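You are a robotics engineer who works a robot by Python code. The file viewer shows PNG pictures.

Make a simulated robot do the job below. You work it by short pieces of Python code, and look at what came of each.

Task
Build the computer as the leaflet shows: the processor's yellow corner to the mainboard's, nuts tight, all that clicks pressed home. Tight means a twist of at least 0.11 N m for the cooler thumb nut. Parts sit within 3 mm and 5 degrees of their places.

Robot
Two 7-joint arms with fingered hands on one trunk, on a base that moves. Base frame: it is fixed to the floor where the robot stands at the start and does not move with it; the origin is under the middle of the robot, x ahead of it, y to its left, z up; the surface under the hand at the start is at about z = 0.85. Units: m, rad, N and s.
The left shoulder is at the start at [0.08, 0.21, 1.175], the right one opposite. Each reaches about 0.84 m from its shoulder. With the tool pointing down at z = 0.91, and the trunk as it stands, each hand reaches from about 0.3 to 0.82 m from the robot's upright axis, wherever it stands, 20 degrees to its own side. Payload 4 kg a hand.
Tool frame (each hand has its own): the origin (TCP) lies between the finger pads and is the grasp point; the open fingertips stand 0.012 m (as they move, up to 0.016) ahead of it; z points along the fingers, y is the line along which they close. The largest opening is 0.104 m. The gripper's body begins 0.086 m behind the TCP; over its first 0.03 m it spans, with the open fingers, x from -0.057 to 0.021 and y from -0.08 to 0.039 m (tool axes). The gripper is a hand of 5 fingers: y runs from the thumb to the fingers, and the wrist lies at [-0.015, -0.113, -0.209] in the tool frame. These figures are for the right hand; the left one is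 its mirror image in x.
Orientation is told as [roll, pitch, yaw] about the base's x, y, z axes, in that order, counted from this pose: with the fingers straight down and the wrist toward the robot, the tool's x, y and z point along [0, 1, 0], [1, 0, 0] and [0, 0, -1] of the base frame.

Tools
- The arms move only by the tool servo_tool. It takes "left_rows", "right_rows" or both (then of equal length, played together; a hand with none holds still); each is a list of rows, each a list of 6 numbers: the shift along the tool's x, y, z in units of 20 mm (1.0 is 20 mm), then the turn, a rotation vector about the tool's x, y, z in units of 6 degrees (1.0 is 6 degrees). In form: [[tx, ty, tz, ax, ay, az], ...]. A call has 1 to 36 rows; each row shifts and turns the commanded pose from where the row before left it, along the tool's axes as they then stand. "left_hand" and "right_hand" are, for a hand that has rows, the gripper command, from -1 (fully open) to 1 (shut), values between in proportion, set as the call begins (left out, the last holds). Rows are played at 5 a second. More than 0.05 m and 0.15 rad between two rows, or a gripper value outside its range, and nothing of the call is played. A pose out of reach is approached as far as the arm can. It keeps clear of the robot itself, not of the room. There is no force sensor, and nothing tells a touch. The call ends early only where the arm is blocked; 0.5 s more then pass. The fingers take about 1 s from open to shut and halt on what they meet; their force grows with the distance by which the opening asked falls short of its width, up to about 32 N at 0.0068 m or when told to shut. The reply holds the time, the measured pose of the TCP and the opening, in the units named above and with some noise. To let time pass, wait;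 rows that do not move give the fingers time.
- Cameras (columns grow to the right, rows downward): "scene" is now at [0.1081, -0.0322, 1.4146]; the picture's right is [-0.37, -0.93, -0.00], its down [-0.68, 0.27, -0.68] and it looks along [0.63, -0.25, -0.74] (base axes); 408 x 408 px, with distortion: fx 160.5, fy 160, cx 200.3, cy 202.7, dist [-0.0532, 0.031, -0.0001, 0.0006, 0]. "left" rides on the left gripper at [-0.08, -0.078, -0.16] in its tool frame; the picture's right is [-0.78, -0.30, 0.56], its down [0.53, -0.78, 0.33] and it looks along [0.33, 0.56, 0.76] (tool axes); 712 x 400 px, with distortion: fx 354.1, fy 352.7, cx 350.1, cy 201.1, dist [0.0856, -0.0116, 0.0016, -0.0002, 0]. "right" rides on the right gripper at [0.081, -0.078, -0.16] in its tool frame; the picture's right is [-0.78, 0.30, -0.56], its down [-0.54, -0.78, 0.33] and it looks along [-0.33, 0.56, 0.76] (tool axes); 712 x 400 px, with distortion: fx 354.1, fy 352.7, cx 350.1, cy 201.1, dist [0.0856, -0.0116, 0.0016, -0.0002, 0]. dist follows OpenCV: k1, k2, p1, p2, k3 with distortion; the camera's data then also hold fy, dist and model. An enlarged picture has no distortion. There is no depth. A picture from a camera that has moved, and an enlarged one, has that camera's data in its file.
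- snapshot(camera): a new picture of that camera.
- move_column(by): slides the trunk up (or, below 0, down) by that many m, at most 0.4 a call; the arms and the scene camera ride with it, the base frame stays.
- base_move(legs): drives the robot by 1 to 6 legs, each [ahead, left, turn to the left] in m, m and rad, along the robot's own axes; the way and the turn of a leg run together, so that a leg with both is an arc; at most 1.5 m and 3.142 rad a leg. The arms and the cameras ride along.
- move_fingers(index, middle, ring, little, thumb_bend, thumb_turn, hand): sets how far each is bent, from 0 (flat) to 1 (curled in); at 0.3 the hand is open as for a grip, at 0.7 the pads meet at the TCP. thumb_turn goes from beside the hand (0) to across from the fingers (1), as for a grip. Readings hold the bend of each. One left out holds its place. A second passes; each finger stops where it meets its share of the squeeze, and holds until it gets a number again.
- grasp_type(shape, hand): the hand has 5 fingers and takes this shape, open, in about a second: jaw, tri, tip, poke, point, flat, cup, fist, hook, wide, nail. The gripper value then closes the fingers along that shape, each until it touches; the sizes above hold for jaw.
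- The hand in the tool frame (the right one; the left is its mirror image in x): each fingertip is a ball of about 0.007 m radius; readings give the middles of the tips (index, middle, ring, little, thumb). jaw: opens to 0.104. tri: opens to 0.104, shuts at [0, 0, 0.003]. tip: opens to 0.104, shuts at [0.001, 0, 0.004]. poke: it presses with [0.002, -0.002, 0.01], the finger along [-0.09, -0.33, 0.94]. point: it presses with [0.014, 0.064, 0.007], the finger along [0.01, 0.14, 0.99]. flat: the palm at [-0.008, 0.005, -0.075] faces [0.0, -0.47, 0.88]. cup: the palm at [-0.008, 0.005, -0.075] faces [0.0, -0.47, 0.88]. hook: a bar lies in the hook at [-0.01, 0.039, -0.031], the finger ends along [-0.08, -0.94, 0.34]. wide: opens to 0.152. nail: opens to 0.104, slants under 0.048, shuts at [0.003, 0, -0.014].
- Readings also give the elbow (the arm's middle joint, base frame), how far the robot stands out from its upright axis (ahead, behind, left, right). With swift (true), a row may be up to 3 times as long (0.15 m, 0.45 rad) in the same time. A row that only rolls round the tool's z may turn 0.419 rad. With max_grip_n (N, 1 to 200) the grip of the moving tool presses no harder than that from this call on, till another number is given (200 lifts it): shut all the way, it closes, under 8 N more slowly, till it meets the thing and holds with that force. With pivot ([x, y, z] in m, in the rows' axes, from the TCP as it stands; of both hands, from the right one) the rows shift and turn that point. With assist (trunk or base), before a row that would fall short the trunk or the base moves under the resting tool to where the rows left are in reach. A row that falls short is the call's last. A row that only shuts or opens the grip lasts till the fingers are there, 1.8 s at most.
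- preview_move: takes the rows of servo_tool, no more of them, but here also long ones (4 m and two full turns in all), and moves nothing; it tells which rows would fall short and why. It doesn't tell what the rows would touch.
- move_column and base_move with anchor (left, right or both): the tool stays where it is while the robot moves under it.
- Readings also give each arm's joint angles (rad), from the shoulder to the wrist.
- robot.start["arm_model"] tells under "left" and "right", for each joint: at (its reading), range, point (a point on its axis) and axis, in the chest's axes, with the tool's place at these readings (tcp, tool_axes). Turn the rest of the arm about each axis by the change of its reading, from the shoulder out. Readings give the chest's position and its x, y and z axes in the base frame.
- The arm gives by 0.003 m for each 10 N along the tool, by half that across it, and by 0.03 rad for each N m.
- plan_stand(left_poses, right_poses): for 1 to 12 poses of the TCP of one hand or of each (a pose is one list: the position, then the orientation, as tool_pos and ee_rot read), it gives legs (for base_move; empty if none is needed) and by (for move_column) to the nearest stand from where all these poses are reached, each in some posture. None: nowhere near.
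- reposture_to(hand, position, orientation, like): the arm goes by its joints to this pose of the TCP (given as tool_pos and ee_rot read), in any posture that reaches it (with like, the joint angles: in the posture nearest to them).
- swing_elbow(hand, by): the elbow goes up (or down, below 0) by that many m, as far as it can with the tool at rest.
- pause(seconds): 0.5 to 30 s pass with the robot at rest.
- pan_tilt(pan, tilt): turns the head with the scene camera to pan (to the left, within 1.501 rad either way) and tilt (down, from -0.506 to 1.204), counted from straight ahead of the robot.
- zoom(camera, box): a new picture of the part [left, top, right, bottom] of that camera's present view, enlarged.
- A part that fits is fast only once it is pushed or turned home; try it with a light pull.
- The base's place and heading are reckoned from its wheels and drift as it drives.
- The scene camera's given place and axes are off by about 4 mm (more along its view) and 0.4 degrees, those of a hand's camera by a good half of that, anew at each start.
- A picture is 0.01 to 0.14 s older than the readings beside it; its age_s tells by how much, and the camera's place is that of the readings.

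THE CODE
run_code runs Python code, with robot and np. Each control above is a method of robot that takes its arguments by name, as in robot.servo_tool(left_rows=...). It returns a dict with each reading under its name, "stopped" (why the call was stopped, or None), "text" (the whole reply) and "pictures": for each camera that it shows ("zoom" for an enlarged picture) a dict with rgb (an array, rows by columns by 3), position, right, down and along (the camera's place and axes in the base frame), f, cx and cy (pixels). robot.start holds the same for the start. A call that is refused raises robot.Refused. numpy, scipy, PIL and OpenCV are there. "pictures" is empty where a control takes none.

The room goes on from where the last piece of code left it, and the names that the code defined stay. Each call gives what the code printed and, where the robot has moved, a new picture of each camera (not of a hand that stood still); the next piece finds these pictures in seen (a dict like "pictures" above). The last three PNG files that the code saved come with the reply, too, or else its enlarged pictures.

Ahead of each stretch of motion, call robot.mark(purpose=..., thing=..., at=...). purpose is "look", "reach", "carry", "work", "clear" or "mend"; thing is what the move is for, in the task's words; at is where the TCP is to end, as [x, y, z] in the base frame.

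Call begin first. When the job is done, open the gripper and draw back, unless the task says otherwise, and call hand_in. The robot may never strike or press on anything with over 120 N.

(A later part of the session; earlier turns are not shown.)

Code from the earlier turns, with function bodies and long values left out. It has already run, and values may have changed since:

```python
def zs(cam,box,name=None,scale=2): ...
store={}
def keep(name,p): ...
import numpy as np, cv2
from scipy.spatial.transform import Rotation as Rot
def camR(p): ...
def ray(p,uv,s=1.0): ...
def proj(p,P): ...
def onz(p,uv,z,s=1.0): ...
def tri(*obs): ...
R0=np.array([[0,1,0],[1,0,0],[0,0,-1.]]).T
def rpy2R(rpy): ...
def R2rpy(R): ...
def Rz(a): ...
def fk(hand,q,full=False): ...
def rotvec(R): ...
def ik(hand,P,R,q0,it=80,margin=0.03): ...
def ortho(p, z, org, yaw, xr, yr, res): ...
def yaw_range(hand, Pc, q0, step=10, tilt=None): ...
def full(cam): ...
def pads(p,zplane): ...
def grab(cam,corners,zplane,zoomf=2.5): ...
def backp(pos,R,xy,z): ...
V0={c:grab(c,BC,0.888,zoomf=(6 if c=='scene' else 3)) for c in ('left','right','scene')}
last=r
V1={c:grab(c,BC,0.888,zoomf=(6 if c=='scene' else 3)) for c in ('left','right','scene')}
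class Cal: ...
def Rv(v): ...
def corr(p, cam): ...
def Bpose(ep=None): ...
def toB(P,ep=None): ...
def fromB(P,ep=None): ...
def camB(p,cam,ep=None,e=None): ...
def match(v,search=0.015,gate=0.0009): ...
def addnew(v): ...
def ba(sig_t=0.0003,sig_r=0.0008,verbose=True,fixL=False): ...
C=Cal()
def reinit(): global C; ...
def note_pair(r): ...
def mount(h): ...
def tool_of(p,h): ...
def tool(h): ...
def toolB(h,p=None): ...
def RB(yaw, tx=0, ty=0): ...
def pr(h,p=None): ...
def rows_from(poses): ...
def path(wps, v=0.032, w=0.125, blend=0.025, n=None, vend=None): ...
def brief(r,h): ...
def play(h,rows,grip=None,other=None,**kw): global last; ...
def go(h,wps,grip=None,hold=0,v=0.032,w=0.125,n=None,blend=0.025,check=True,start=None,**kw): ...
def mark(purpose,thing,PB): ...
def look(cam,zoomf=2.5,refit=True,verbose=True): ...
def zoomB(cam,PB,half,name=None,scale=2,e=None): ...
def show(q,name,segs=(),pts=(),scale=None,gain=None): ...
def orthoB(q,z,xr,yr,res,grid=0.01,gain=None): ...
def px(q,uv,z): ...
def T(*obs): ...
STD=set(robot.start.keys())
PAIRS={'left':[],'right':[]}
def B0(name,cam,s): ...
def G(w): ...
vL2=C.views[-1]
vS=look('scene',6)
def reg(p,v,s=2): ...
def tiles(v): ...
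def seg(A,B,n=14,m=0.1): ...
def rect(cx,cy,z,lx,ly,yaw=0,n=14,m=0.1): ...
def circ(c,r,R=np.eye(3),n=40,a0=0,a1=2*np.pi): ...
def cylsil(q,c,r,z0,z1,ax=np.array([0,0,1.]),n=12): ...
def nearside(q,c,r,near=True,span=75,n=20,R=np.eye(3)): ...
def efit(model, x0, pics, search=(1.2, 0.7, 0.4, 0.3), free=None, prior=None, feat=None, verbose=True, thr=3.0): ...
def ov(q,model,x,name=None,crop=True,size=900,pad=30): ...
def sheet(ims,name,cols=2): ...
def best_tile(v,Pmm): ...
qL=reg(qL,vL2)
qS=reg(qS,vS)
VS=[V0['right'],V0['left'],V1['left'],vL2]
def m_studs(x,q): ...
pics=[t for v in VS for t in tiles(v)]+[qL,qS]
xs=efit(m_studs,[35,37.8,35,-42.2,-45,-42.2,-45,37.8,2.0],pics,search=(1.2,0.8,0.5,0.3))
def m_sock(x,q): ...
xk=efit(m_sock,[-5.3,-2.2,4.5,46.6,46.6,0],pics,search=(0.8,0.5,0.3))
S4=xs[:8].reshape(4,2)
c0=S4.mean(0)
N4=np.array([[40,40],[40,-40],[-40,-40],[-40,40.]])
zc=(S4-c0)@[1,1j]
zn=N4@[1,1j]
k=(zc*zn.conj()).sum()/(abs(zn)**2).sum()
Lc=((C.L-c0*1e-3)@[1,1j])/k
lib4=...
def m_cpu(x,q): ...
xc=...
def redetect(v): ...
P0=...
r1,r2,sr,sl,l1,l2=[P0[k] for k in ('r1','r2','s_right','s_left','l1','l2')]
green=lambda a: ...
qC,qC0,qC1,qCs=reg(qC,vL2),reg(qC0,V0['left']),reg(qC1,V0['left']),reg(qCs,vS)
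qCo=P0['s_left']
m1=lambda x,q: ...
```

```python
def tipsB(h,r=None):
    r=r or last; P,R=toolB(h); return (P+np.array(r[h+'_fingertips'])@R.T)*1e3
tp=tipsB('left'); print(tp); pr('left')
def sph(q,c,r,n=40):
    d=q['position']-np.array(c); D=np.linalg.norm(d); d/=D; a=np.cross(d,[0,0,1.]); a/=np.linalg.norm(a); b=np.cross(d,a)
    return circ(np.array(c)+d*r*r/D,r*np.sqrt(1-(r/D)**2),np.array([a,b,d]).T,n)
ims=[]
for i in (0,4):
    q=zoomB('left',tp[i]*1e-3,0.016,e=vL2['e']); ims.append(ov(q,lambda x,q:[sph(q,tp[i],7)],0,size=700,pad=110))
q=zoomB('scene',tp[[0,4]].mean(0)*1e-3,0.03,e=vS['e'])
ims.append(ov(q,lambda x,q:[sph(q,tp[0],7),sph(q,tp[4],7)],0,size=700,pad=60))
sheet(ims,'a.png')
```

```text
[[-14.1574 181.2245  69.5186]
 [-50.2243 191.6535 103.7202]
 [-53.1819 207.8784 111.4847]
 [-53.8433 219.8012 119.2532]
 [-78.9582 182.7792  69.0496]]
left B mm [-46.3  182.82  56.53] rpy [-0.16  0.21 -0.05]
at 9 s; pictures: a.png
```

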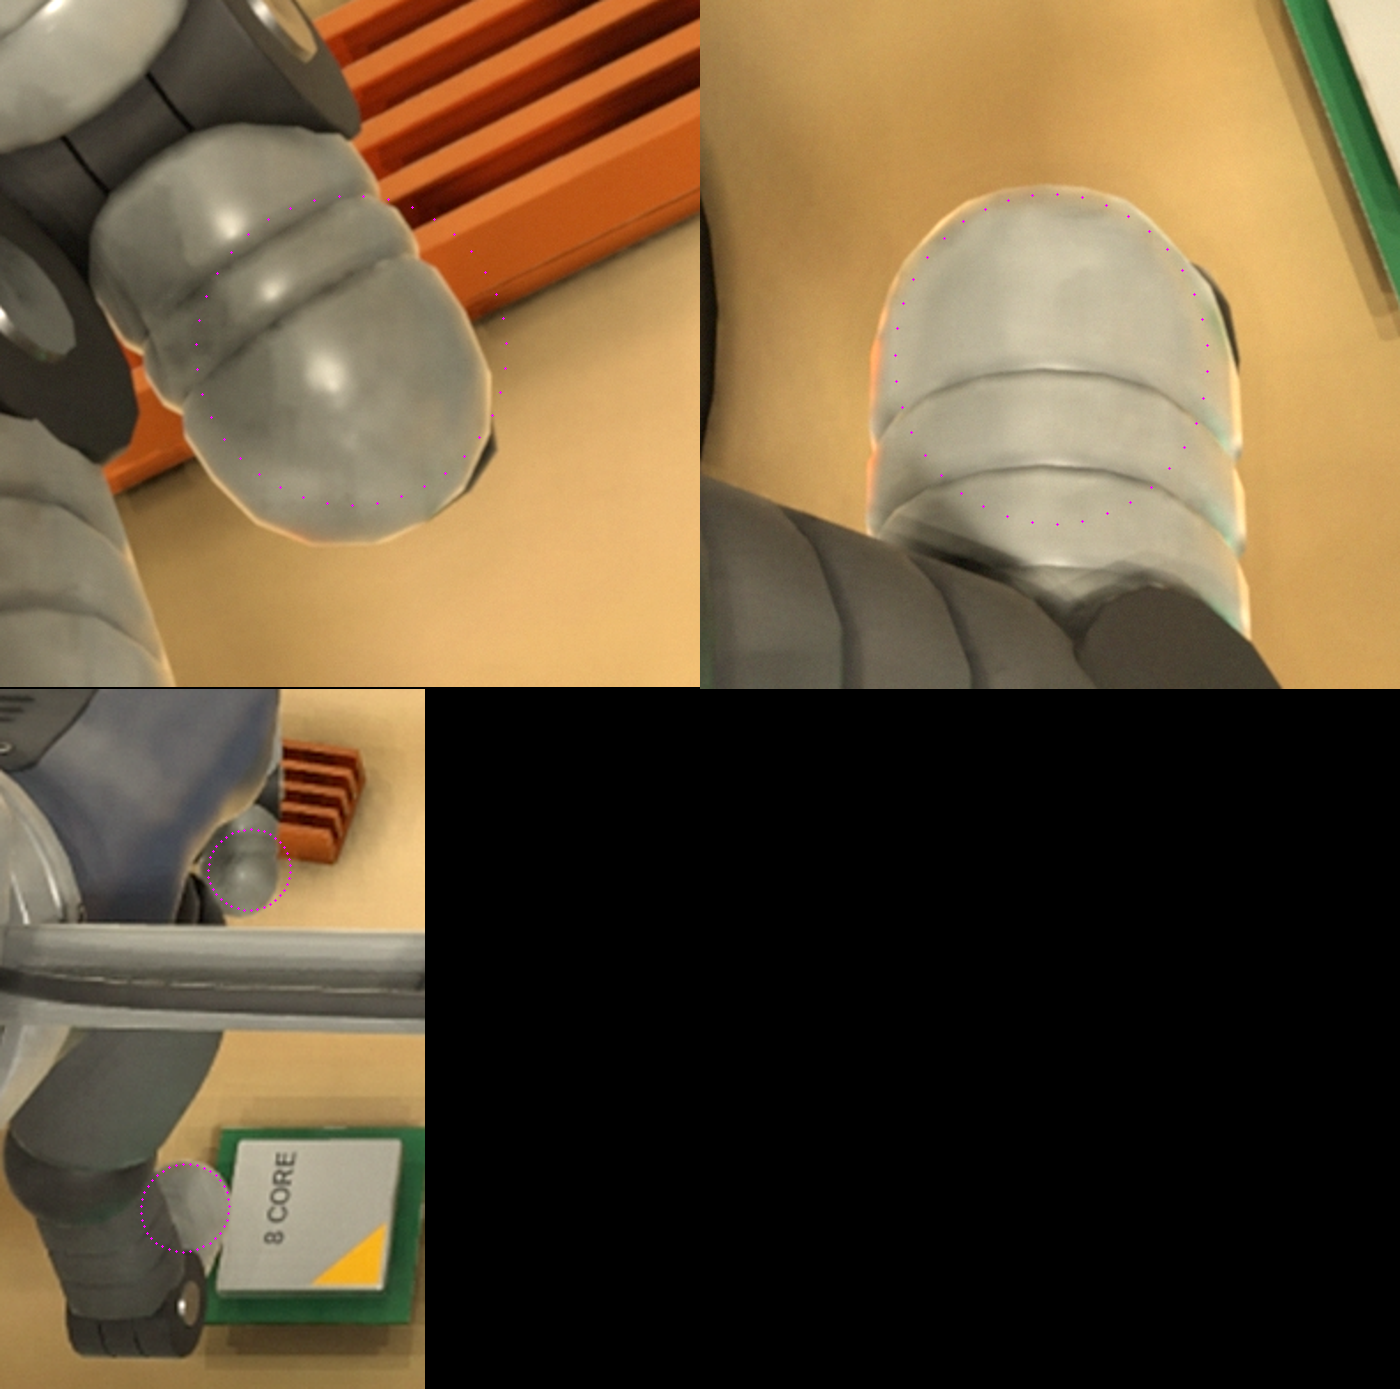

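```python
mark('reach','processor',[-0.0434,0.1792,0.0])
r=robot.grasp_type(shape='tip',hand='left'); print(r['left_fingertips'],r['left_bend'],r['left_gripper_width'])
r=go('left',[([-0.0434,0.180,0.018],0)],grip=G(0.052),n=5)
print(r['left_fingertips'],r['left_bend']); tp=tipsB('left'); print(tp)
v=look('left')
q=zoomB('left',[-0.0434,0.1792,0.005],0.045,e=v['e']); q2=zoomB('scene',[-0.0434,0.1792,0.005],0.05,e=vS['e'])
tp=tipsB('left')
mt=lambda x,q:[sph(q,tp[0],7),sph(q,tp[4],7)]+m1([-43.42,179.16,-6.84,0,40],q)
sheet([ov(q,mt,0,size=800),ov(q2,mt,0,size=800)],'a.png')
```

```text
[[0.0, 0.058, 0.001], [0.0087, -0.0041, -0.0472], [0.0249, -0.0071, -0.055], [0.0368, -0.0078, -0.0628], [-0.0007, -0.059, 0.0021]] [0.32, 0.93, 0.95, 0.96, 0.36, 0.98] 0.0904
t 11.5 stopped None left w 0.0433 q [-0.607, -0.047, 0.365, 2.185, -0.133, -1.506, 0.222] elbowB [-0.395  0.261  0.05 ]
  >> ["left joints allow a turn about the tool's z of: [1.222, -3.665]"]
left B mm [-43.2  181.53  17.45] rpy [-0.11 -0.19  0.  ]
[[-0.001, 0.0256, 0.0044], [0.0088, -0.0036, -0.0485], [0.0246, -0.0065, -0.0566], [0.0368, -0.0078, -0.0628], [0.0009, -0.0285, 0.0029]] [0.56, 0.93, 0.96, 0.96, 0.53, 1.0]
[[-17.5835 180.5267  13.1316]
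 [-46.9569 190.4318  65.9159]
 [-49.8839 206.2479  73.9746]
 [-51.2046 218.4603  80.1458]
 [-71.6882 182.4278  14.4505]]
left pads 23 matched 23 shift [-0.12 -1.26]
left mrad/mm [-2.37 -2.22  2.91  2.13 -1.06 -1.05] sd [1.04 1.19 1.36 1.52 1.28 1.78]
right mrad/mm [ 3.23  1.09 -1.57  3.85 -2.56  3.46] sd [1.53 1.19 1.42 1.34 1.37 1.95]
scene mrad/mm [ 1.2  -3.75 -1.39 -6.11  4.69 -0.99] sd [1.1  1.52 1.34 1.33 1.52 1.9 ]
z 0.8766 sd 0.0019 tilt [-0.0007 -0.0007] board [[0.5118, -0.2211, -0.3203], [0.5114, -0.2209, -0.3203]] cost 98 n 794
   right 0 47 rms 0.29 e [ 0.16  0.05 -0.08  0.06 -0.04  0.02]
   left 1 39 rms 0.31 e [-0.58  0.7  -0.07  0.36  0.32  0.17]
   left 0 34 rms 0.40 e [ 0.3  -0.96  0.65  0.07  0.13  0.29]
   left 1 31 rms 0.33 e [ 0.61 -0.42 -0.71 -0.66 -0.04  0.41]
   scene 1 50 rms 0.29 e [ 0.14 -0.2   0.06 -0.09 -0.01  0.03]
   scene 0 48 rms 0.26 e [-0.18  0.27  0.01  0.11  0.05 -0.03]
   scene 1 27 rms 0.29 e [ 0.06 -0.14 -0.1  -0.06 -0.02 -0.  ]
   left 1 23 rms 0.43 e [-0.45  0.57  0.28  0.26 -0.43 -0.88]
at 12 s; pictures: scene, left, a.png
```

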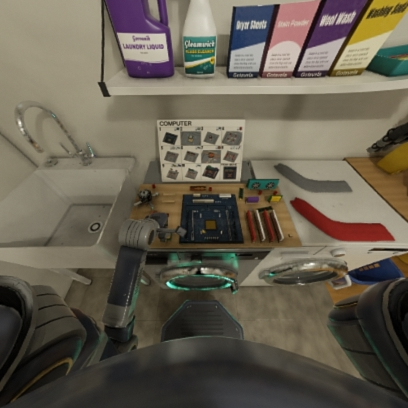

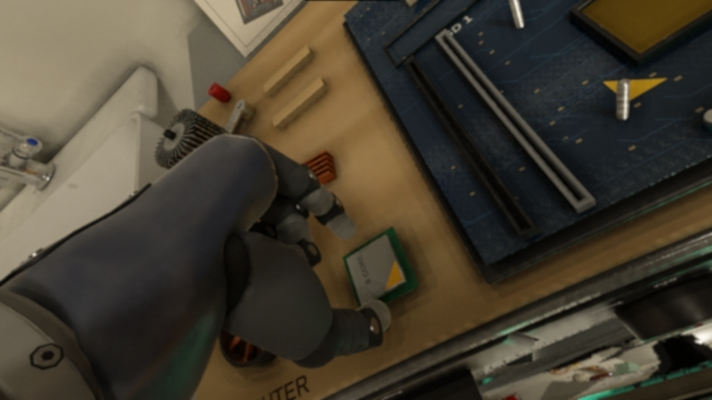

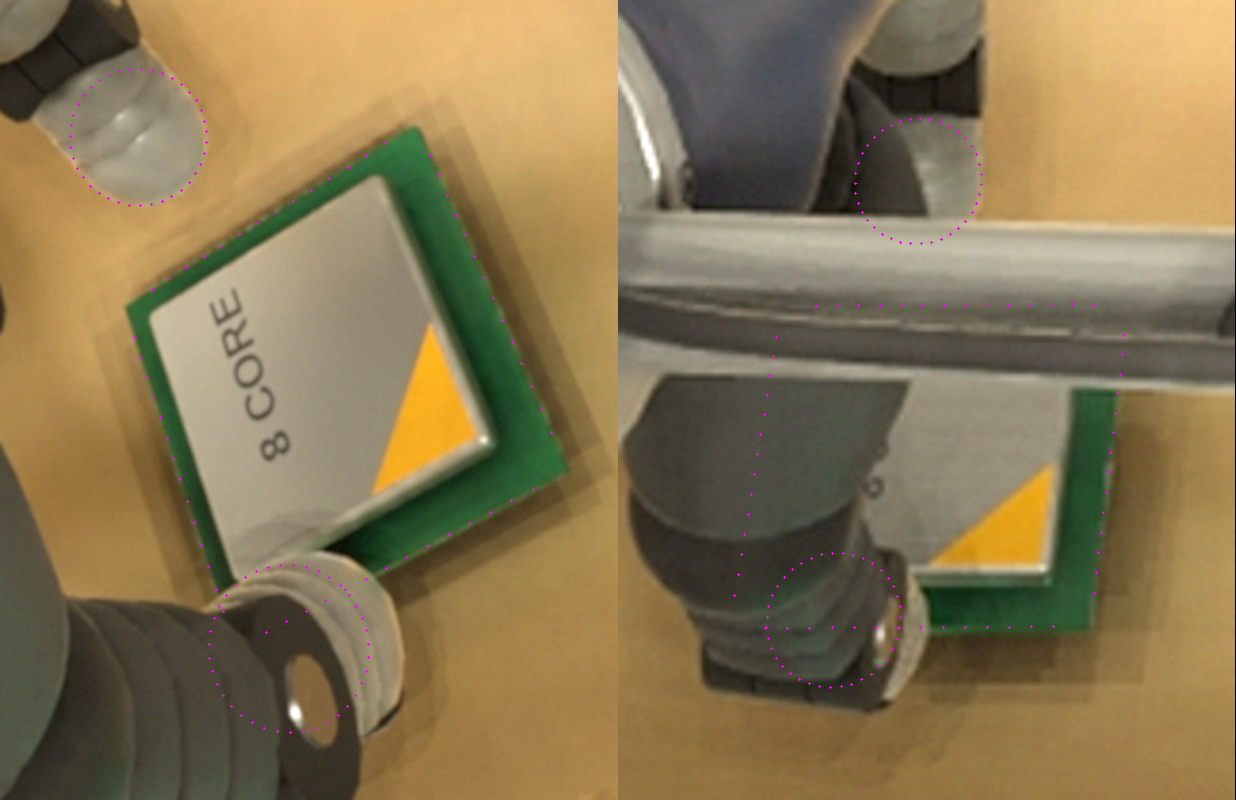

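```python
lib4=lib4.replace("def ba(sig_t=0.0003,sig_r=0.0008","def ba(sig_t=0.0005,sig_r=0.0015"); open('lib4.py','w').write(lib4); exec(lib4); ba()
lib7=r'''
def toolV(v):
    # tool pose (board frame) from the camera's place as found from the pads
    h=v['cam']; q=camB(v['full'],h,v['ep'],v.get('e')); d=C.delta[h]
    Rn=camR(q)@Rv(d[:3]).T; pn=q['position']-Rn@d[3:]
    Rm,t=mount(h); R=Rn@Rm.T; return pn-R@t,R
def prV(v):
    P,R=toolV(v); print(v['cam'],'by pads: B mm',np.round(P*1e3,2),'rpy',np.round(np.degrees(R2rpy(R)),2))
def tipsV(v,r=None):
    P,R=toolV(v); return (P+np.array((r or last)[v['cam']+'_fingertips'])@R.T)*1e3
'''
exec(lib7); prV(v); tp=tipsV(v); print(tp)
print(toB(last['left_tool_pos'])*1e3)
for P,R,pc,Rc in PAIRS['left']: print((pc-P)@R*1e3, rotvec(mount('left')[0].T@R.T@Rc)*1e3)
pv=robot.preview_move(left_rows=[[0,0,0,0,0,0]]); print(toB(pv['left fingertips at the last pose, as now bent (base frame)'])*1e3)
q=zoomB('left',tp[4]*1e-3,0.022,e=v['e']); q2=zoomB('scene',tp[4]*1e-3,0.02,e=vS['e'])
mt=lambda x,q:[sph(q,tp[4],7)]
sheet([ov(q,mt,0,size=800,pad=100),ov(q2,mt,0,size=800,pad=70)],'a.png')
```

```text
left mrad/mm [-2.29 -2.1   3.55  2.05 -0.42 -1.6 ] sd [1.38 1.37 1.68 1.58 1.45 1.96]
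right mrad/mm [ 2.32  0.94 -0.71  3.23 -2.13  2.61] sd [1.88 1.67 1.92 1.49 1.53 2.1 ]
scene mrad/mm [ 0.78 -3.45 -0.74 -6.39  4.95 -1.67] sd [1.36 1.8  1.73 1.53 1.59 2.06]
z 0.8768 sd 0.0020 tilt [-0.0005 -0.0002] board [[0.5108, -0.2207, -0.3212], [0.5106, -0.2204, -0.3209]] cost 77 n 794
   right 0 47 rms 0.29 e [ 0.4   0.16 -0.12  0.14 -0.09  0.05]
   left 1 39 rms 0.30 e [-0.52  0.74 -0.15  0.48  0.39  0.18]
   left 0 34 rms 0.40 e [ 0.51 -1.23  1.02  0.05  0.16  0.31]
   left 1 31 rms 0.31 e [ 0.46 -0.33 -0.74 -0.69 -0.06  0.41]
   scene 1 50 rms 0.29 e [ 0.17 -0.28 -0.05 -0.13  0.02  0.09]
   scene 0 48 rms 0.26 e [-0.16  0.28  0.24  0.13  0.08 -0.11]
   scene 1 27 rms 0.29 e [ 0.04 -0.22 -0.24 -0.1  -0.02  0.02]
   left 1 23 rms 0.42 e [-0.85  0.46  0.49  0.24 -0.51 -0.93]
left by pads: B mm [-43.69 180.55  17.88] rpy [-0.13 -0.12  0.12]
[[-18.0777 179.5933  13.5364]
 [-47.4133 189.4483  66.3511]
 [-50.3651 205.2601  74.4093]
 [-51.7049 217.4711  80.5791]
 [-72.1848 181.3791  14.9153]]
[-44.7957 180.5023  18.4089]
[ -80.5208  -80.2597 -159.8621] [0.4457 2.2553 0.1942]
[ -79.7348  -78.6563 -159.2245] [-0.4457 -2.2553 -0.1942]
[[-13.4893 181.425   14.3017]
 [-47.9378 189.9689  65.3144]
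 [-51.0837 205.7786  74.323 ]
 [-51.7045 217.1604  80.3287]
 [-75.4702 180.8476  15.3167]]
at 12 s; pictures: scene, a.png
```

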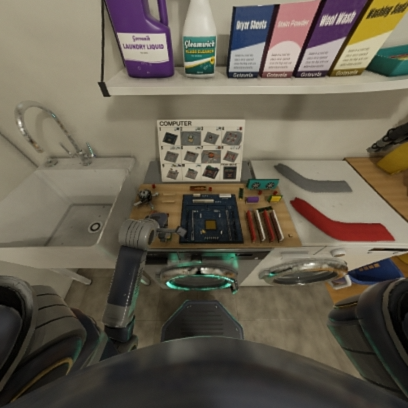

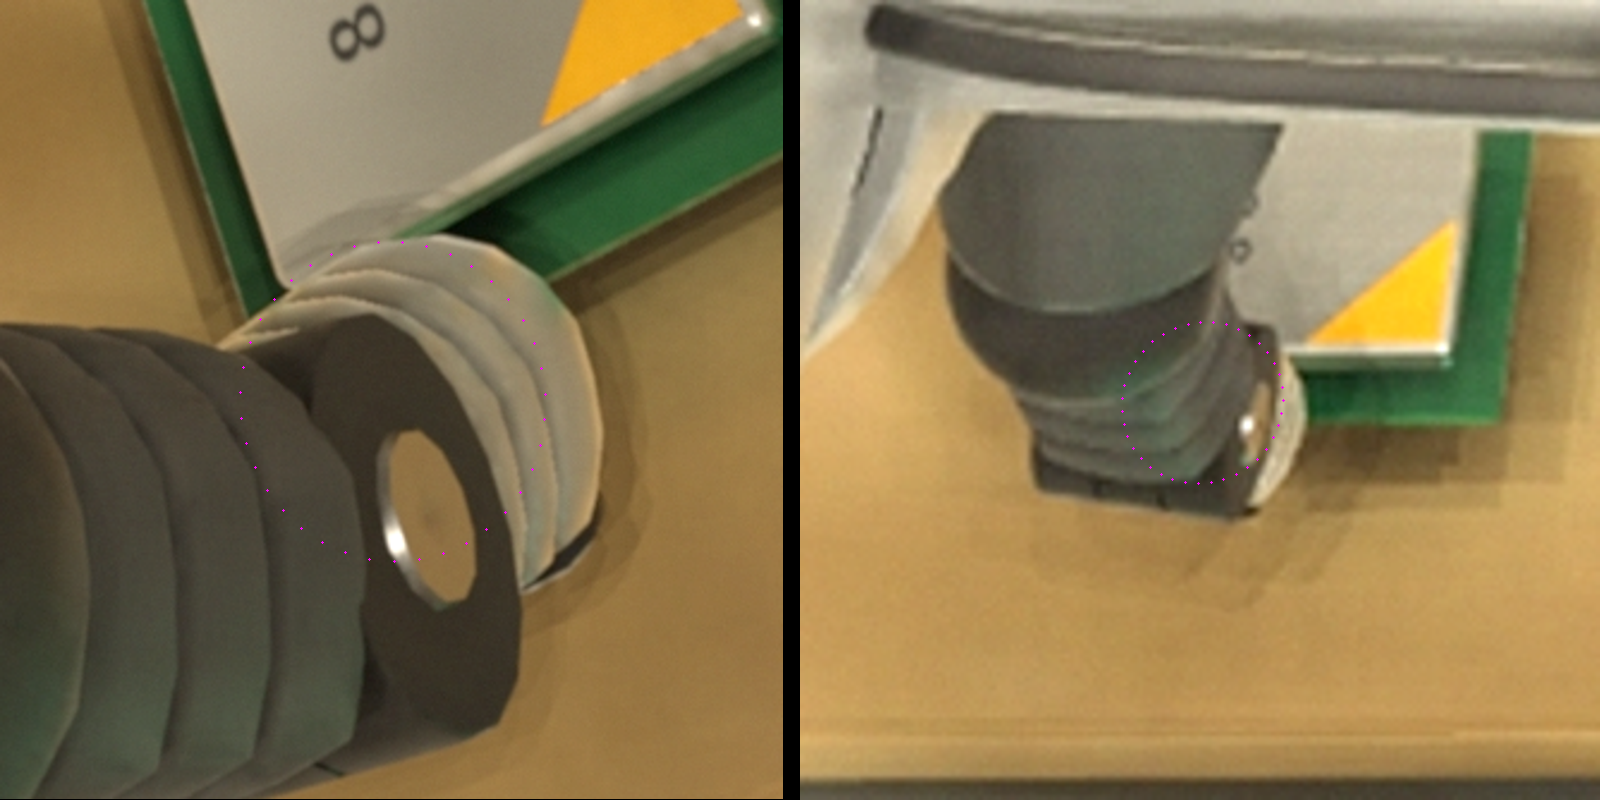

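```python
r=robot.pause(seconds=0.5); last=r
print(r['left_fingertips'],r['left_bend'],r['left_gripper_width'],r['left_tool_pos'],r['left_ee_rot'])
f=full('left'); print(f['position'],v['full']['position'],f['along'],v['full']['along'])
v2=look('left',refit=True); prV(v2)
tp=tipsV(v2); print(tp)
q=zoomB('left',[-0.0434,0.1792,0.005],0.045,e=v2['e'])
mt=lambda x,q:[sph(q,tp[0],7),sph(q,tp[4],7)]+m1([-43.42,179.16,-6.84,0,40],q)
ov(q,mt,0,'a.png',size=900)
```

```text
[[-0.0001, 0.0336, 0.0036], [0.0097, -0.0033, -0.0467], [0.0248, -0.0071, -0.0552], [0.0372, -0.0081, -0.062], [0.0002, -0.0339, 0.0024]] [0.5, 0.93, 0.95, 0.96, 0.5, 1.0] 0.0511 [0.5252, -0.0349, 0.8954] [-0.005, -0.003, -0.317]
[ 0.4257 -0.0853  1.0536] [ 0.4257 -0.0853  1.0534] [ 0.6342  0.1397 -0.7604] [ 0.6338  0.1398 -0.7607]
left pads 23 matched 23 shift [ 0.03 -0.54]
left mrad/mm [-2.21 -1.94  3.9   2.05 -0.61 -1.6 ] sd [1.34 1.33 1.64 1.58 1.45 1.95]
right mrad/mm [ 2.2   1.05 -0.45  3.24 -2.1   2.72] sd [1.88 1.66 1.91 1.49 1.53 2.1 ]
scene mrad/mm [ 0.87 -3.21 -0.44 -6.52  4.93 -1.51] sd [1.35 1.79 1.71 1.52 1.59 2.06]
z 0.8767 sd 0.0020 tilt [-0.0005 -0.0004] board [[0.511, -0.2208, -0.3216], [0.5108, -0.2205, -0.3213]] cost 86 n 846
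   left 1 39 rms 0.31 e [-0.45  0.67 -0.13  0.49  0.46  0.32]
   left 0 34 rms 0.42 e [ 0.67 -1.27  0.94  0.11  0.21  0.43]
   left 1 31 rms 0.36 e [ 0.7  -0.41 -0.81 -0.75  0.07  0.61]
   scene 1 50 rms 0.29 e [ 0.18 -0.28 -0.02 -0.14  0.02  0.08]
   scene 0 48 rms 0.26 e [-0.17  0.31  0.2   0.15  0.09 -0.11]
   scene 1 27 rms 0.29 e [ 0.04 -0.23 -0.21 -0.11 -0.03  0.02]
   left 1 23 rms 0.34 e [-0.6   0.37  0.41  0.19 -0.38 -0.72]
   left 1 23 rms 0.29 e [-0.71  0.31  0.27  0.04 -0.38 -0.68]
left by pads: B mm [-43.72 180.82  18.11] rpy [-0.14 -0.17  0.17]
[[-10.1141 180.8141  14.6046]
 [-47.1876 190.6258  64.7746]
 [-51.0559 205.7348  73.2277]
 [-52.1115 218.1479  79.9953]
 [-77.6179 180.9207  15.6093]]
at 12 s; pictures: scene, left, a.png
```

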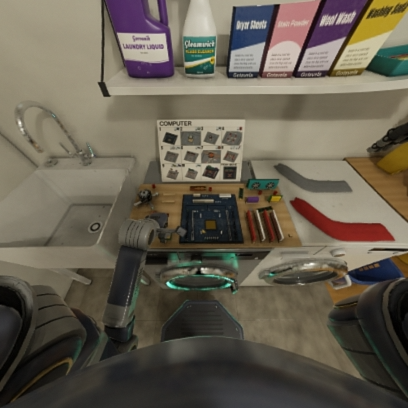

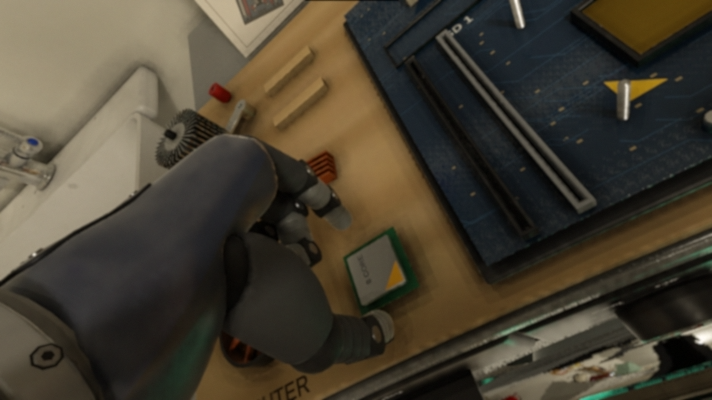

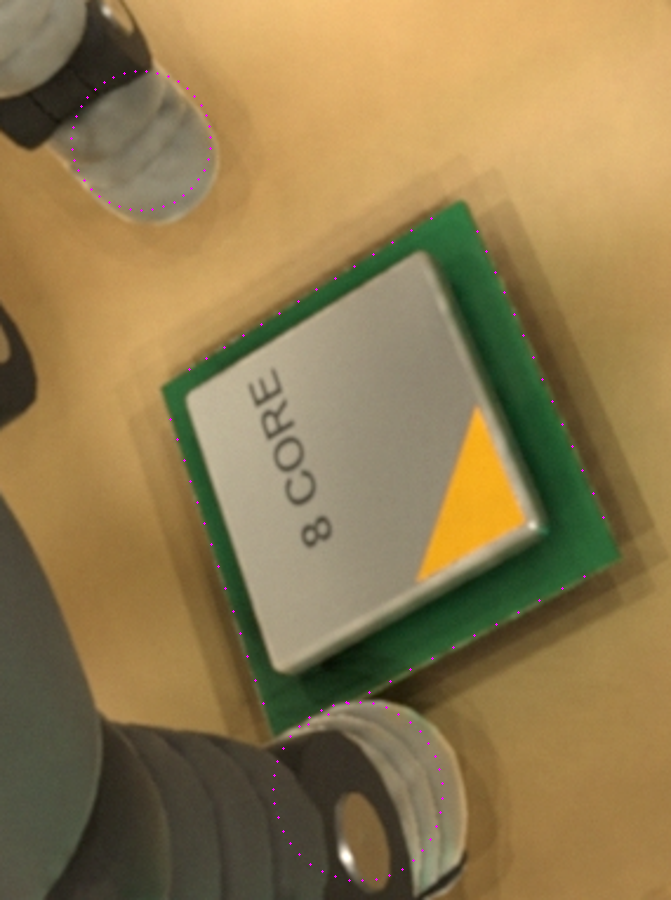

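```python
def play(h,rows,grip=None,other=None,**kw):
    global last
    k={h+'_rows':rows}
    if grip is not None: k[h+'_hand']=float(grip)
    if other: k.update(other)
    r=robot.servo_tool(**k,**kw); last=r; brief(r,h)
    extra=[l for l in r['text'].split('\n') if l.split(':')[0] not in STD and 'joints allow' not in l]
    if extra: print('  >>',extra)
    f=full(h); rr=dict(r); rr['pictures']={h:f}; note_pair(rr)
    pr(h,f); return r
def grip(h,g,n=None,rows=1):
    kw={} if n is None else {'max_grip_n':n}
    r=play(h,[[0.0]*6]*rows,g,**kw); print('   tips',r[h+'_fingertips'][0],r[h+'_fingertips'][1],r[h+'_fingertips'][4]); return r
r=go('left',[([-0.0434,0.1792,-0.0003],0)],n=4,start=toolV(v2))
r=grip('left',1.0,6)
v=look('left',verbose=False); prV(v); tp=tipsV(v); print(tp[[0,4]])
q=zoomB('left',[-0.0434,0.1792,-0.005],0.035,e=v['e'])
x=efit(m1,[-43.42,179.16,-6.84,0,40],[q],feat=green,free=[0,1,2,3])
ov(q,mt,0,'a.png',size=900)
```

```text
t 13.2 stopped None left w 0.0511 q [-0.611, -0.087, 0.353, 2.142, -0.136, -1.433, 0.246] elbowB [-0.405  0.268  0.053]
left B mm [-43.08 180.19   0.15] rpy [ 0.35  0.   -0.19]
t 14.7 stopped None left w 0.035 q [-0.611, -0.086, 0.353, 2.145, -0.136, -1.436, 0.244] elbowB [-0.405  0.268  0.053]
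left B mm [-43.12 179.9    0.61] rpy [ 0.25 -0.07 -0.14]
   tips [0.0003, 0.0233, 0.0042] [0.008, -0.0044, -0.0517] [0.0003, -0.0259, 0.0026]
left pads 20 matched 20 shift [-0.38  0.94]
left by pads: B mm [-42.94 180.86   0.15] rpy [ 0.24 -0.08 -0.18]
[[-19.6355 181.1037  -4.0127]
 [-68.8374 181.2501  -2.4812]]
fit [-44.65 178.57  -4.75   1.37  40.  ] sd [0.21 0.14 0.34 0.16] n 31 inl 28
at 15 s; pictures: scene, left, a.png
```

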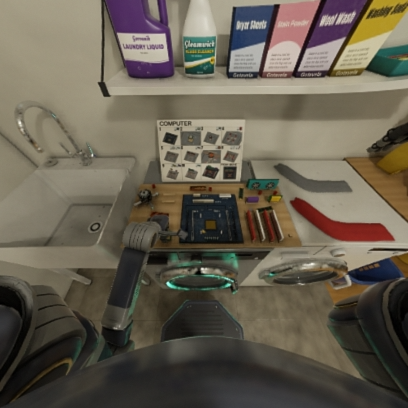

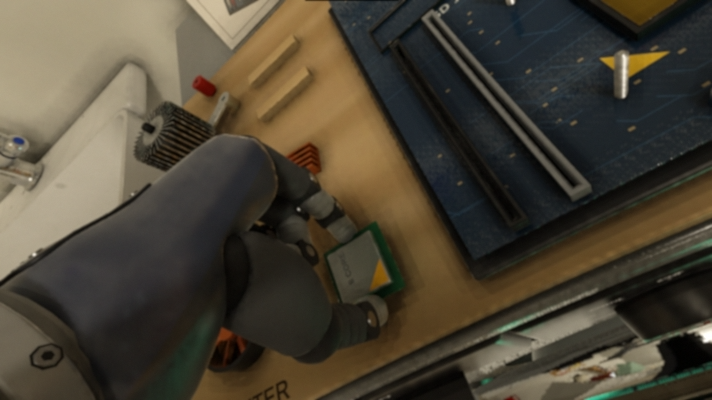

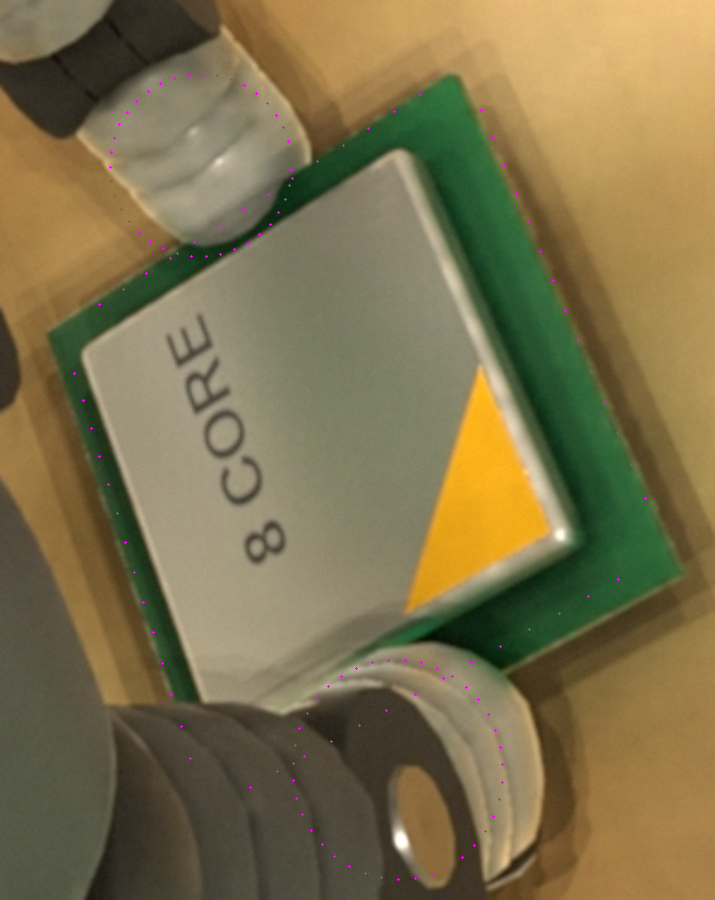

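```python
def Rxyz(a): return Rot.from_euler('xyz',a,degrees=True).as_matrix()
def place(ls,x):
    R=Rxyz(x[3:6]); return [l@R.T+x[:3] for l in ls]
TRI=np.array([[-14.5,-14.5,3.7],[-2.5,-14.5,3.7],[-14.5,-2.5,3.7]])
def m_cpu6(x,q): return place(rect(0,0,0,40.05,40.05,n=24,m=0.05),x)
q=zoomB('left',[-0.0434,0.1792,-0.005],0.035,e=v['e']); q2=zoomB('scene',[-0.0434,0.1792,-0.005],0.03,e=vS['e'])
x=efit(m_cpu6,[-45,179,-6.8,0,0,0],[q,q2],feat=green,search=(2.5,1.5,1,0.5,0.3),thr=8)
sheet([ov(q,m_cpu6,x,size=800),ov(q2,m_cpu6,x,size=800)],'a.png')
pv=robot.preview_move(left_rows=[[0,0,0,0,0,0]]); print(toB(pv['left fingertips at the last pose, as now bent (base frame)'])*1e3)
```

```text
fit [-44.7  179.02  -5.82   0.32  -5.16  -0.48] sd [0.11 0.1  0.21 0.16 0.2  0.08] n 96 inl 96
[[-20.1766 179.3876  -4.5816]
 [-47.3463 188.231   51.4327]
 [-50.8083 204.9892  59.4438]
 [-51.1139 215.4214  65.4501]
 [-69.8237 179.7442  -3.565 ]]
at 15 s; pictures: scene, a.png
```

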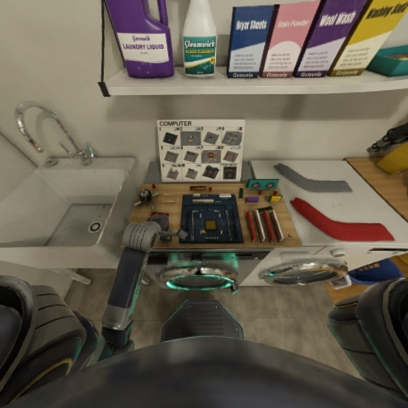

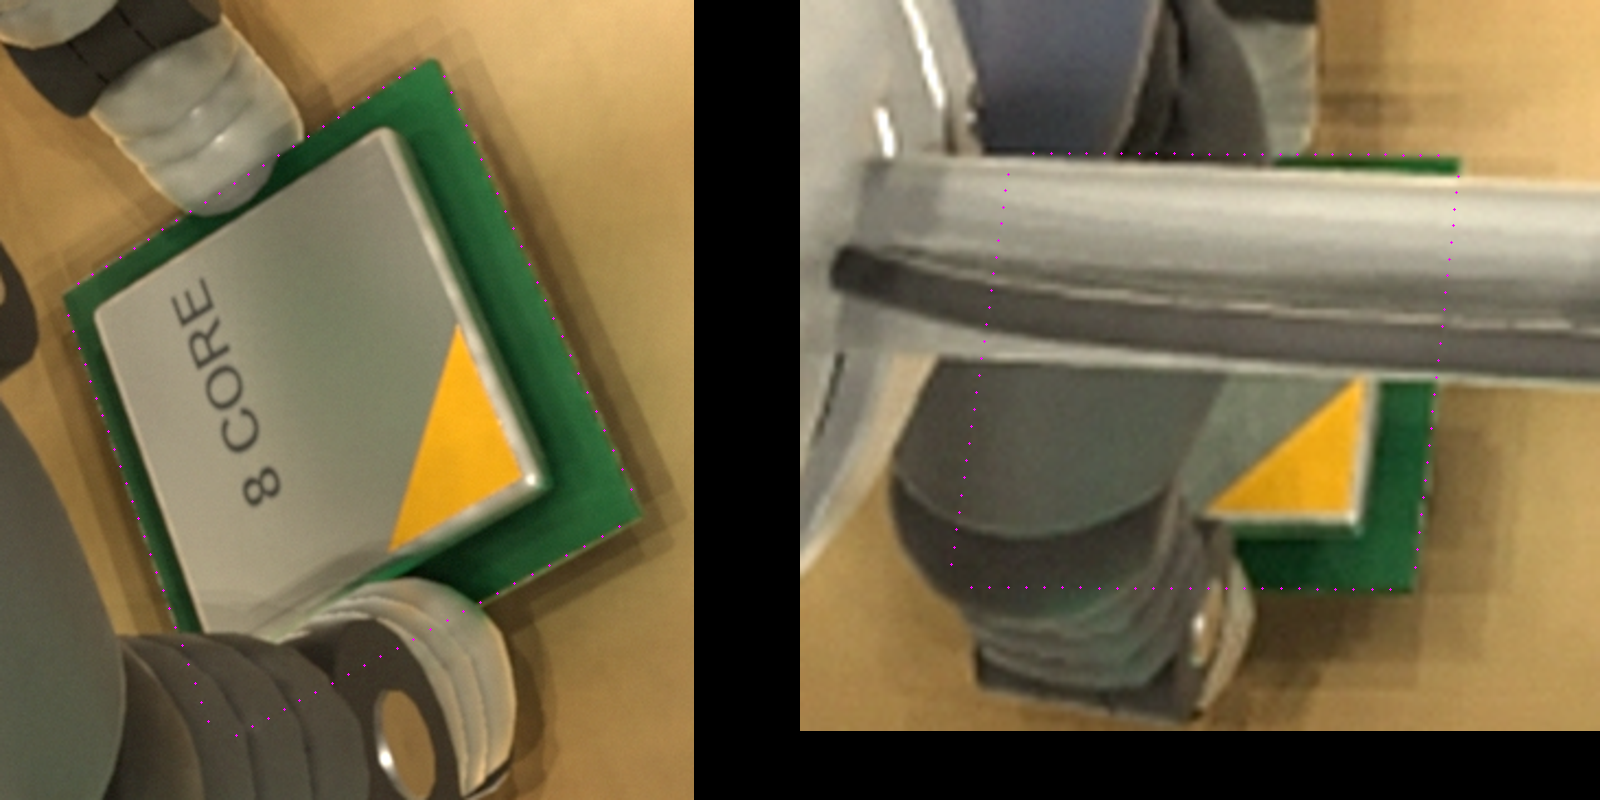

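```python
def inhand(v,x):
    P,R=toolV(v); return (np.array(x[:3])*1e-3-P)@R, R.T@Rxyz(x[3:6])
def predict(v,ih):
    P,R=toolV(v); return np.r_[(P+R@ih[0])*1e3,Rot.from_matrix(R@ih[1]).as_euler('xyz',degrees=True)]
def tool_for(ih,x):
    R=Rxyz(x[3:6])@ih[1].T; return np.array(x[:3])*1e-3-R@ih[0],R
def pih(ih): print('in hand mm',np.round(ih[0]*1e3,2),'rot',np.round(Rot.from_matrix(R0@ih[1]).as_euler('xyz',degrees=True),2))
ih=inhand(v,x); pih(ih)
mark('carry','processor',[0,0,0.012])
P,R=toolV(v)
r=go('left',[(P+[0,0,0.02],R)],n=4,start=(P,R))
v=look('left',verbose=False); prV(v)
x=predict(v,ih); q=zoomB('left',x[:3]*1e-3,0.035,e=v['e']); q2=zoomB('scene',x[:3]*1e-3,0.03,e=vS['e'])
x=efit(m_cpu6,x,[q,q2],feat=green,search=(2.5,1.5,1,0.5,0.3),thr=8); ih=inhand(v,x); pih(ih)
sheet([ov(q,m_cpu6,x,size=700),ov(q2,m_cpu6,x,size=700)],'a.png')
```

```text
in hand mm [-1.87 -1.76  5.96] rot [ 0.08 -5.08 -0.28]
t 16.0 stopped None left w 0.0152 q [-0.606, -0.037, 0.354, 2.182, -0.145, -1.517, 0.218] elbowB [-0.391  0.259  0.047]
left B mm [-44.73 179.59  19.99] rpy [ 0.26 -0.   -0.16]
left pads 23 matched 23 shift [-0.15  0.45]
left by pads: B mm [-43.66 179.87  19.01] rpy [ 0.24 -0.06 -0.19]
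fit [-103.62  126.5   192.19  -77.01  -16.53    0.56] sd [nan nan nan nan nan nan] n 0 inl 0
in hand mm [ -52.83  -59.6  -173.47] rot [-77.26 -16.47   0.83]
at 16 s; pictures: scene, left, a.png
```

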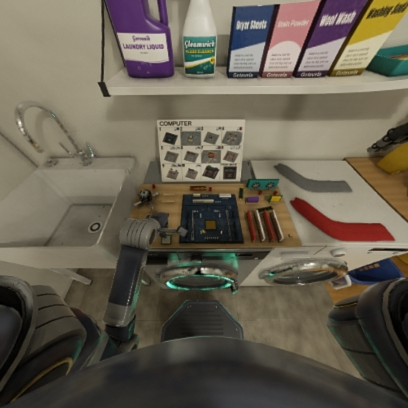

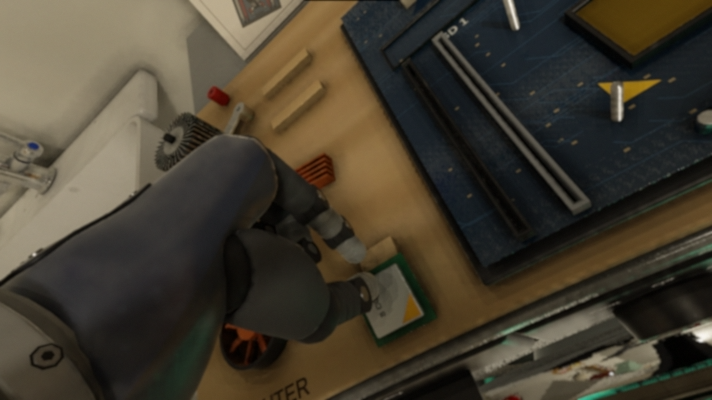

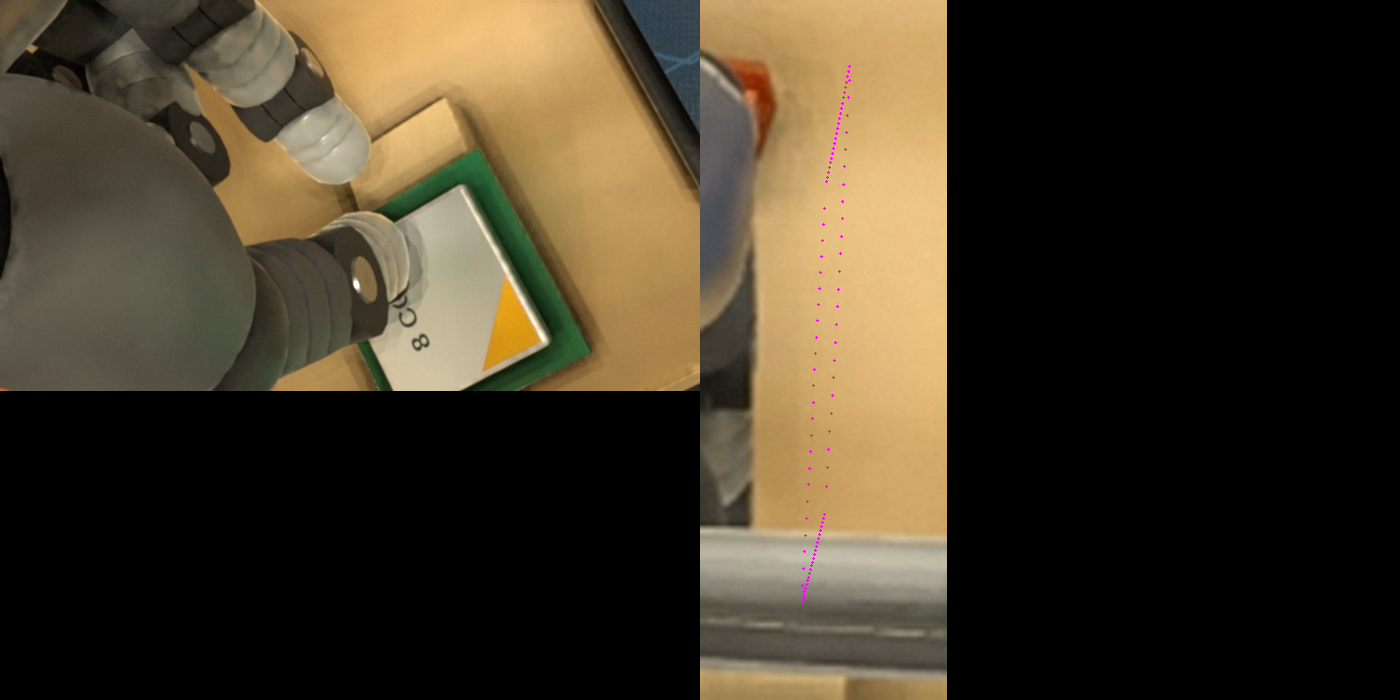

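```python
q=zoomB('left',[-0.058,0.179,-0.008],0.04,'a.png',e=v['e']); q2=zoomB('scene',[-0.058,0.179,-0.008],0.03,'b.png',2.5,e=vS['e'])
```

```text
at 16 s; pictures: a.png, b.png
```

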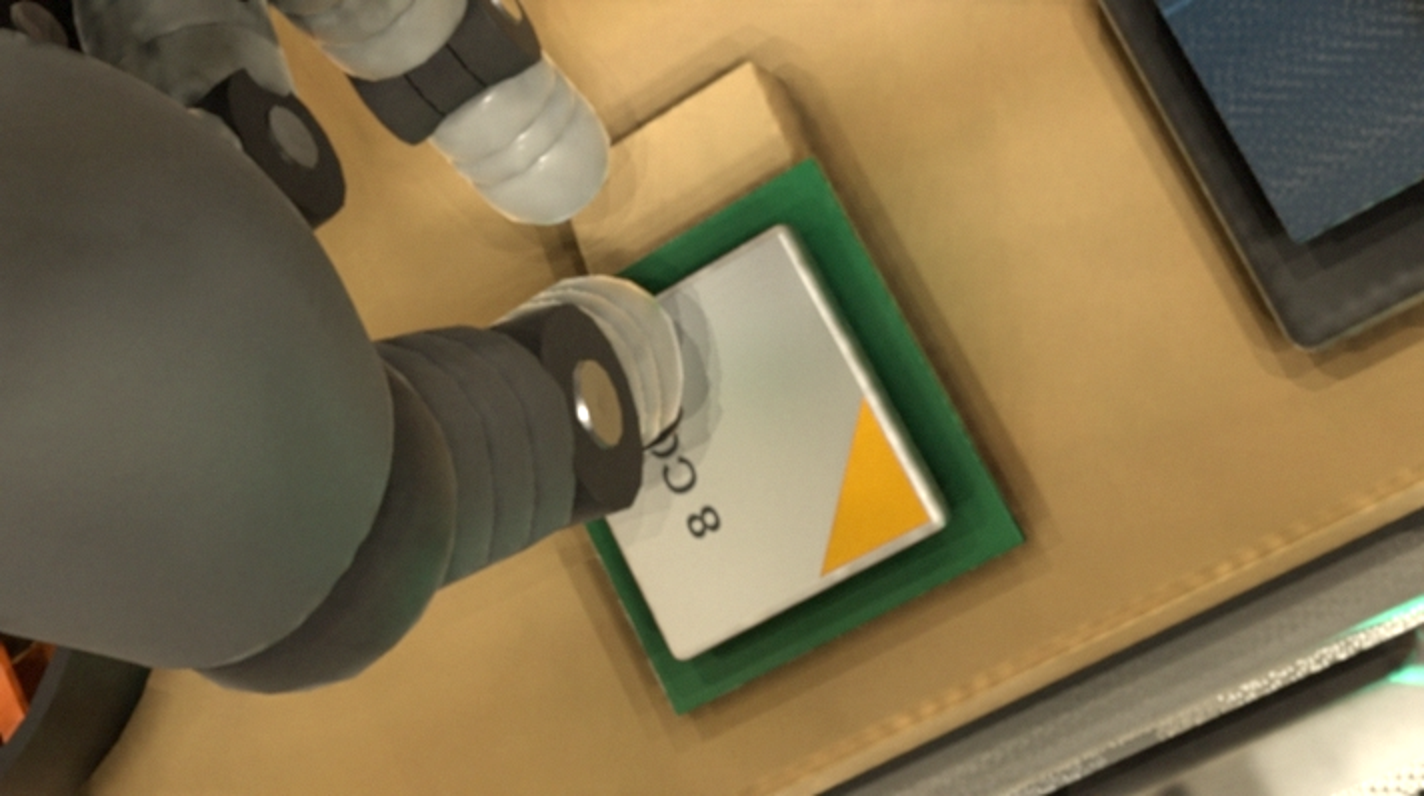

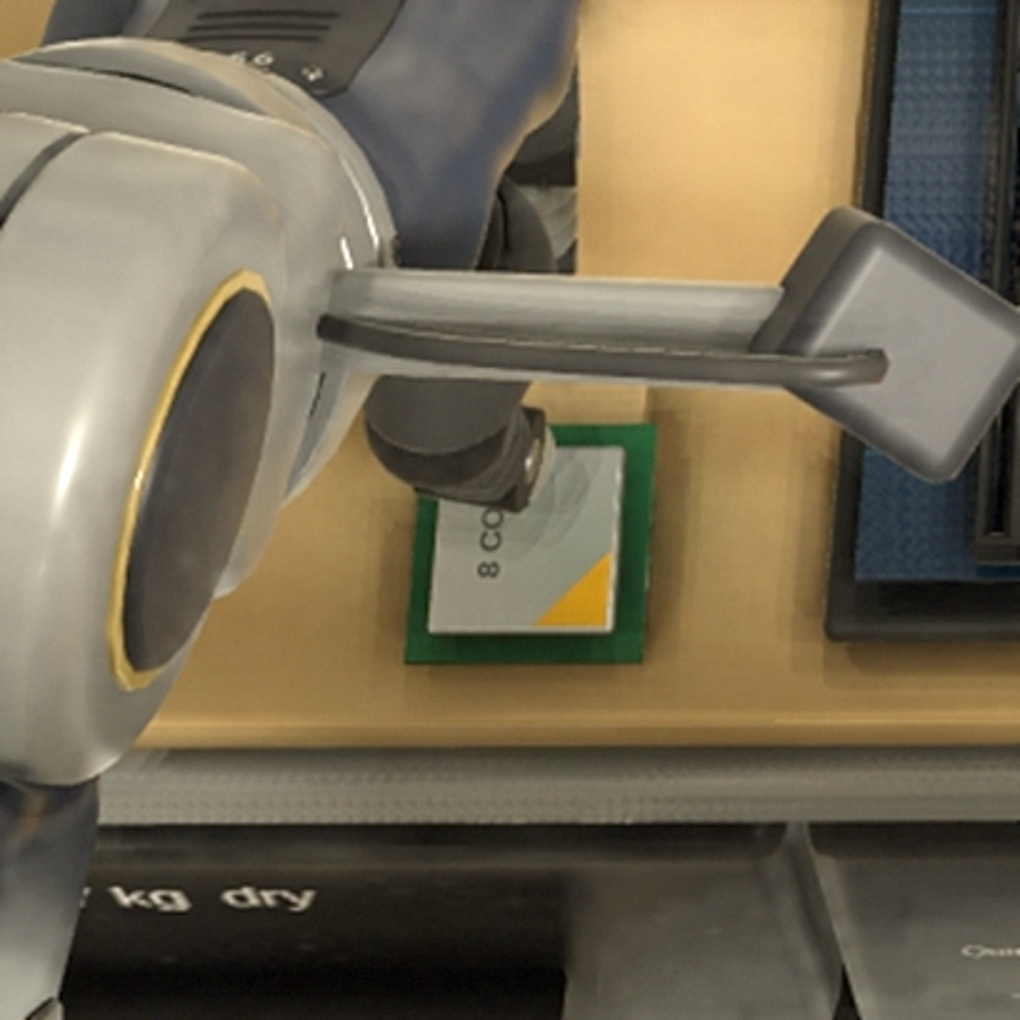

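```python
print(T((q,(815,159)),(q2,(655,425))),T((q,(1025,539)),(q2,(642,661))),T((q,(678,712)),(q2,(405,662))))
x=efit(m_cpu6,[-62,179,-8,0,-20,0],[q,q2],feat=green,search=(3,2,1.5,1,0.5,0.3),thr=12,prior=[5,5,5,10,10,10])
print(px(q,(750,62),-0.0085)*1e3, px(q,(572,222),-0.0085)*1e3)
sheet([ov(q,m_cpu6,x,size=700),ov(q2,m_cpu6,x,size=700)],'a.png')
print([l[[0,-1]].round(1) for l in m_cpu6(x,q)])
```

```text
(array([-40.79, 159.22,  -6.14]), array([0.16, 0.16])) (array([-79.79, 158.46, -14.8 ]), array([0.02, 0.02])) (array([-79.63, 198.3 , -14.98]), array([0.04, 0.04]))
fit [-60.72 178.54  -9.36   0.1  -16.07   0.01] sd [0.04 0.05 0.12 0.18 0.37 0.09] n 149 inl 149
[-26.8492 162.1708  -8.5   ] [-31.7417 187.851   -8.5   ]
[array([[-41.5, 196.6,  -3.8],
       [-41.5, 160.5,  -3.8]]), array([[-43.4, 158.5,  -4.4],
       [-78. , 158.5, -14.4]]), array([[-80. , 160.5, -14.9],
       [-80. , 196.6, -14.9]]), array([[-78.1, 198.6, -14.3],
       [-43.4, 198.6,  -4.3]])]
at 16 s; pictures: a.png
```

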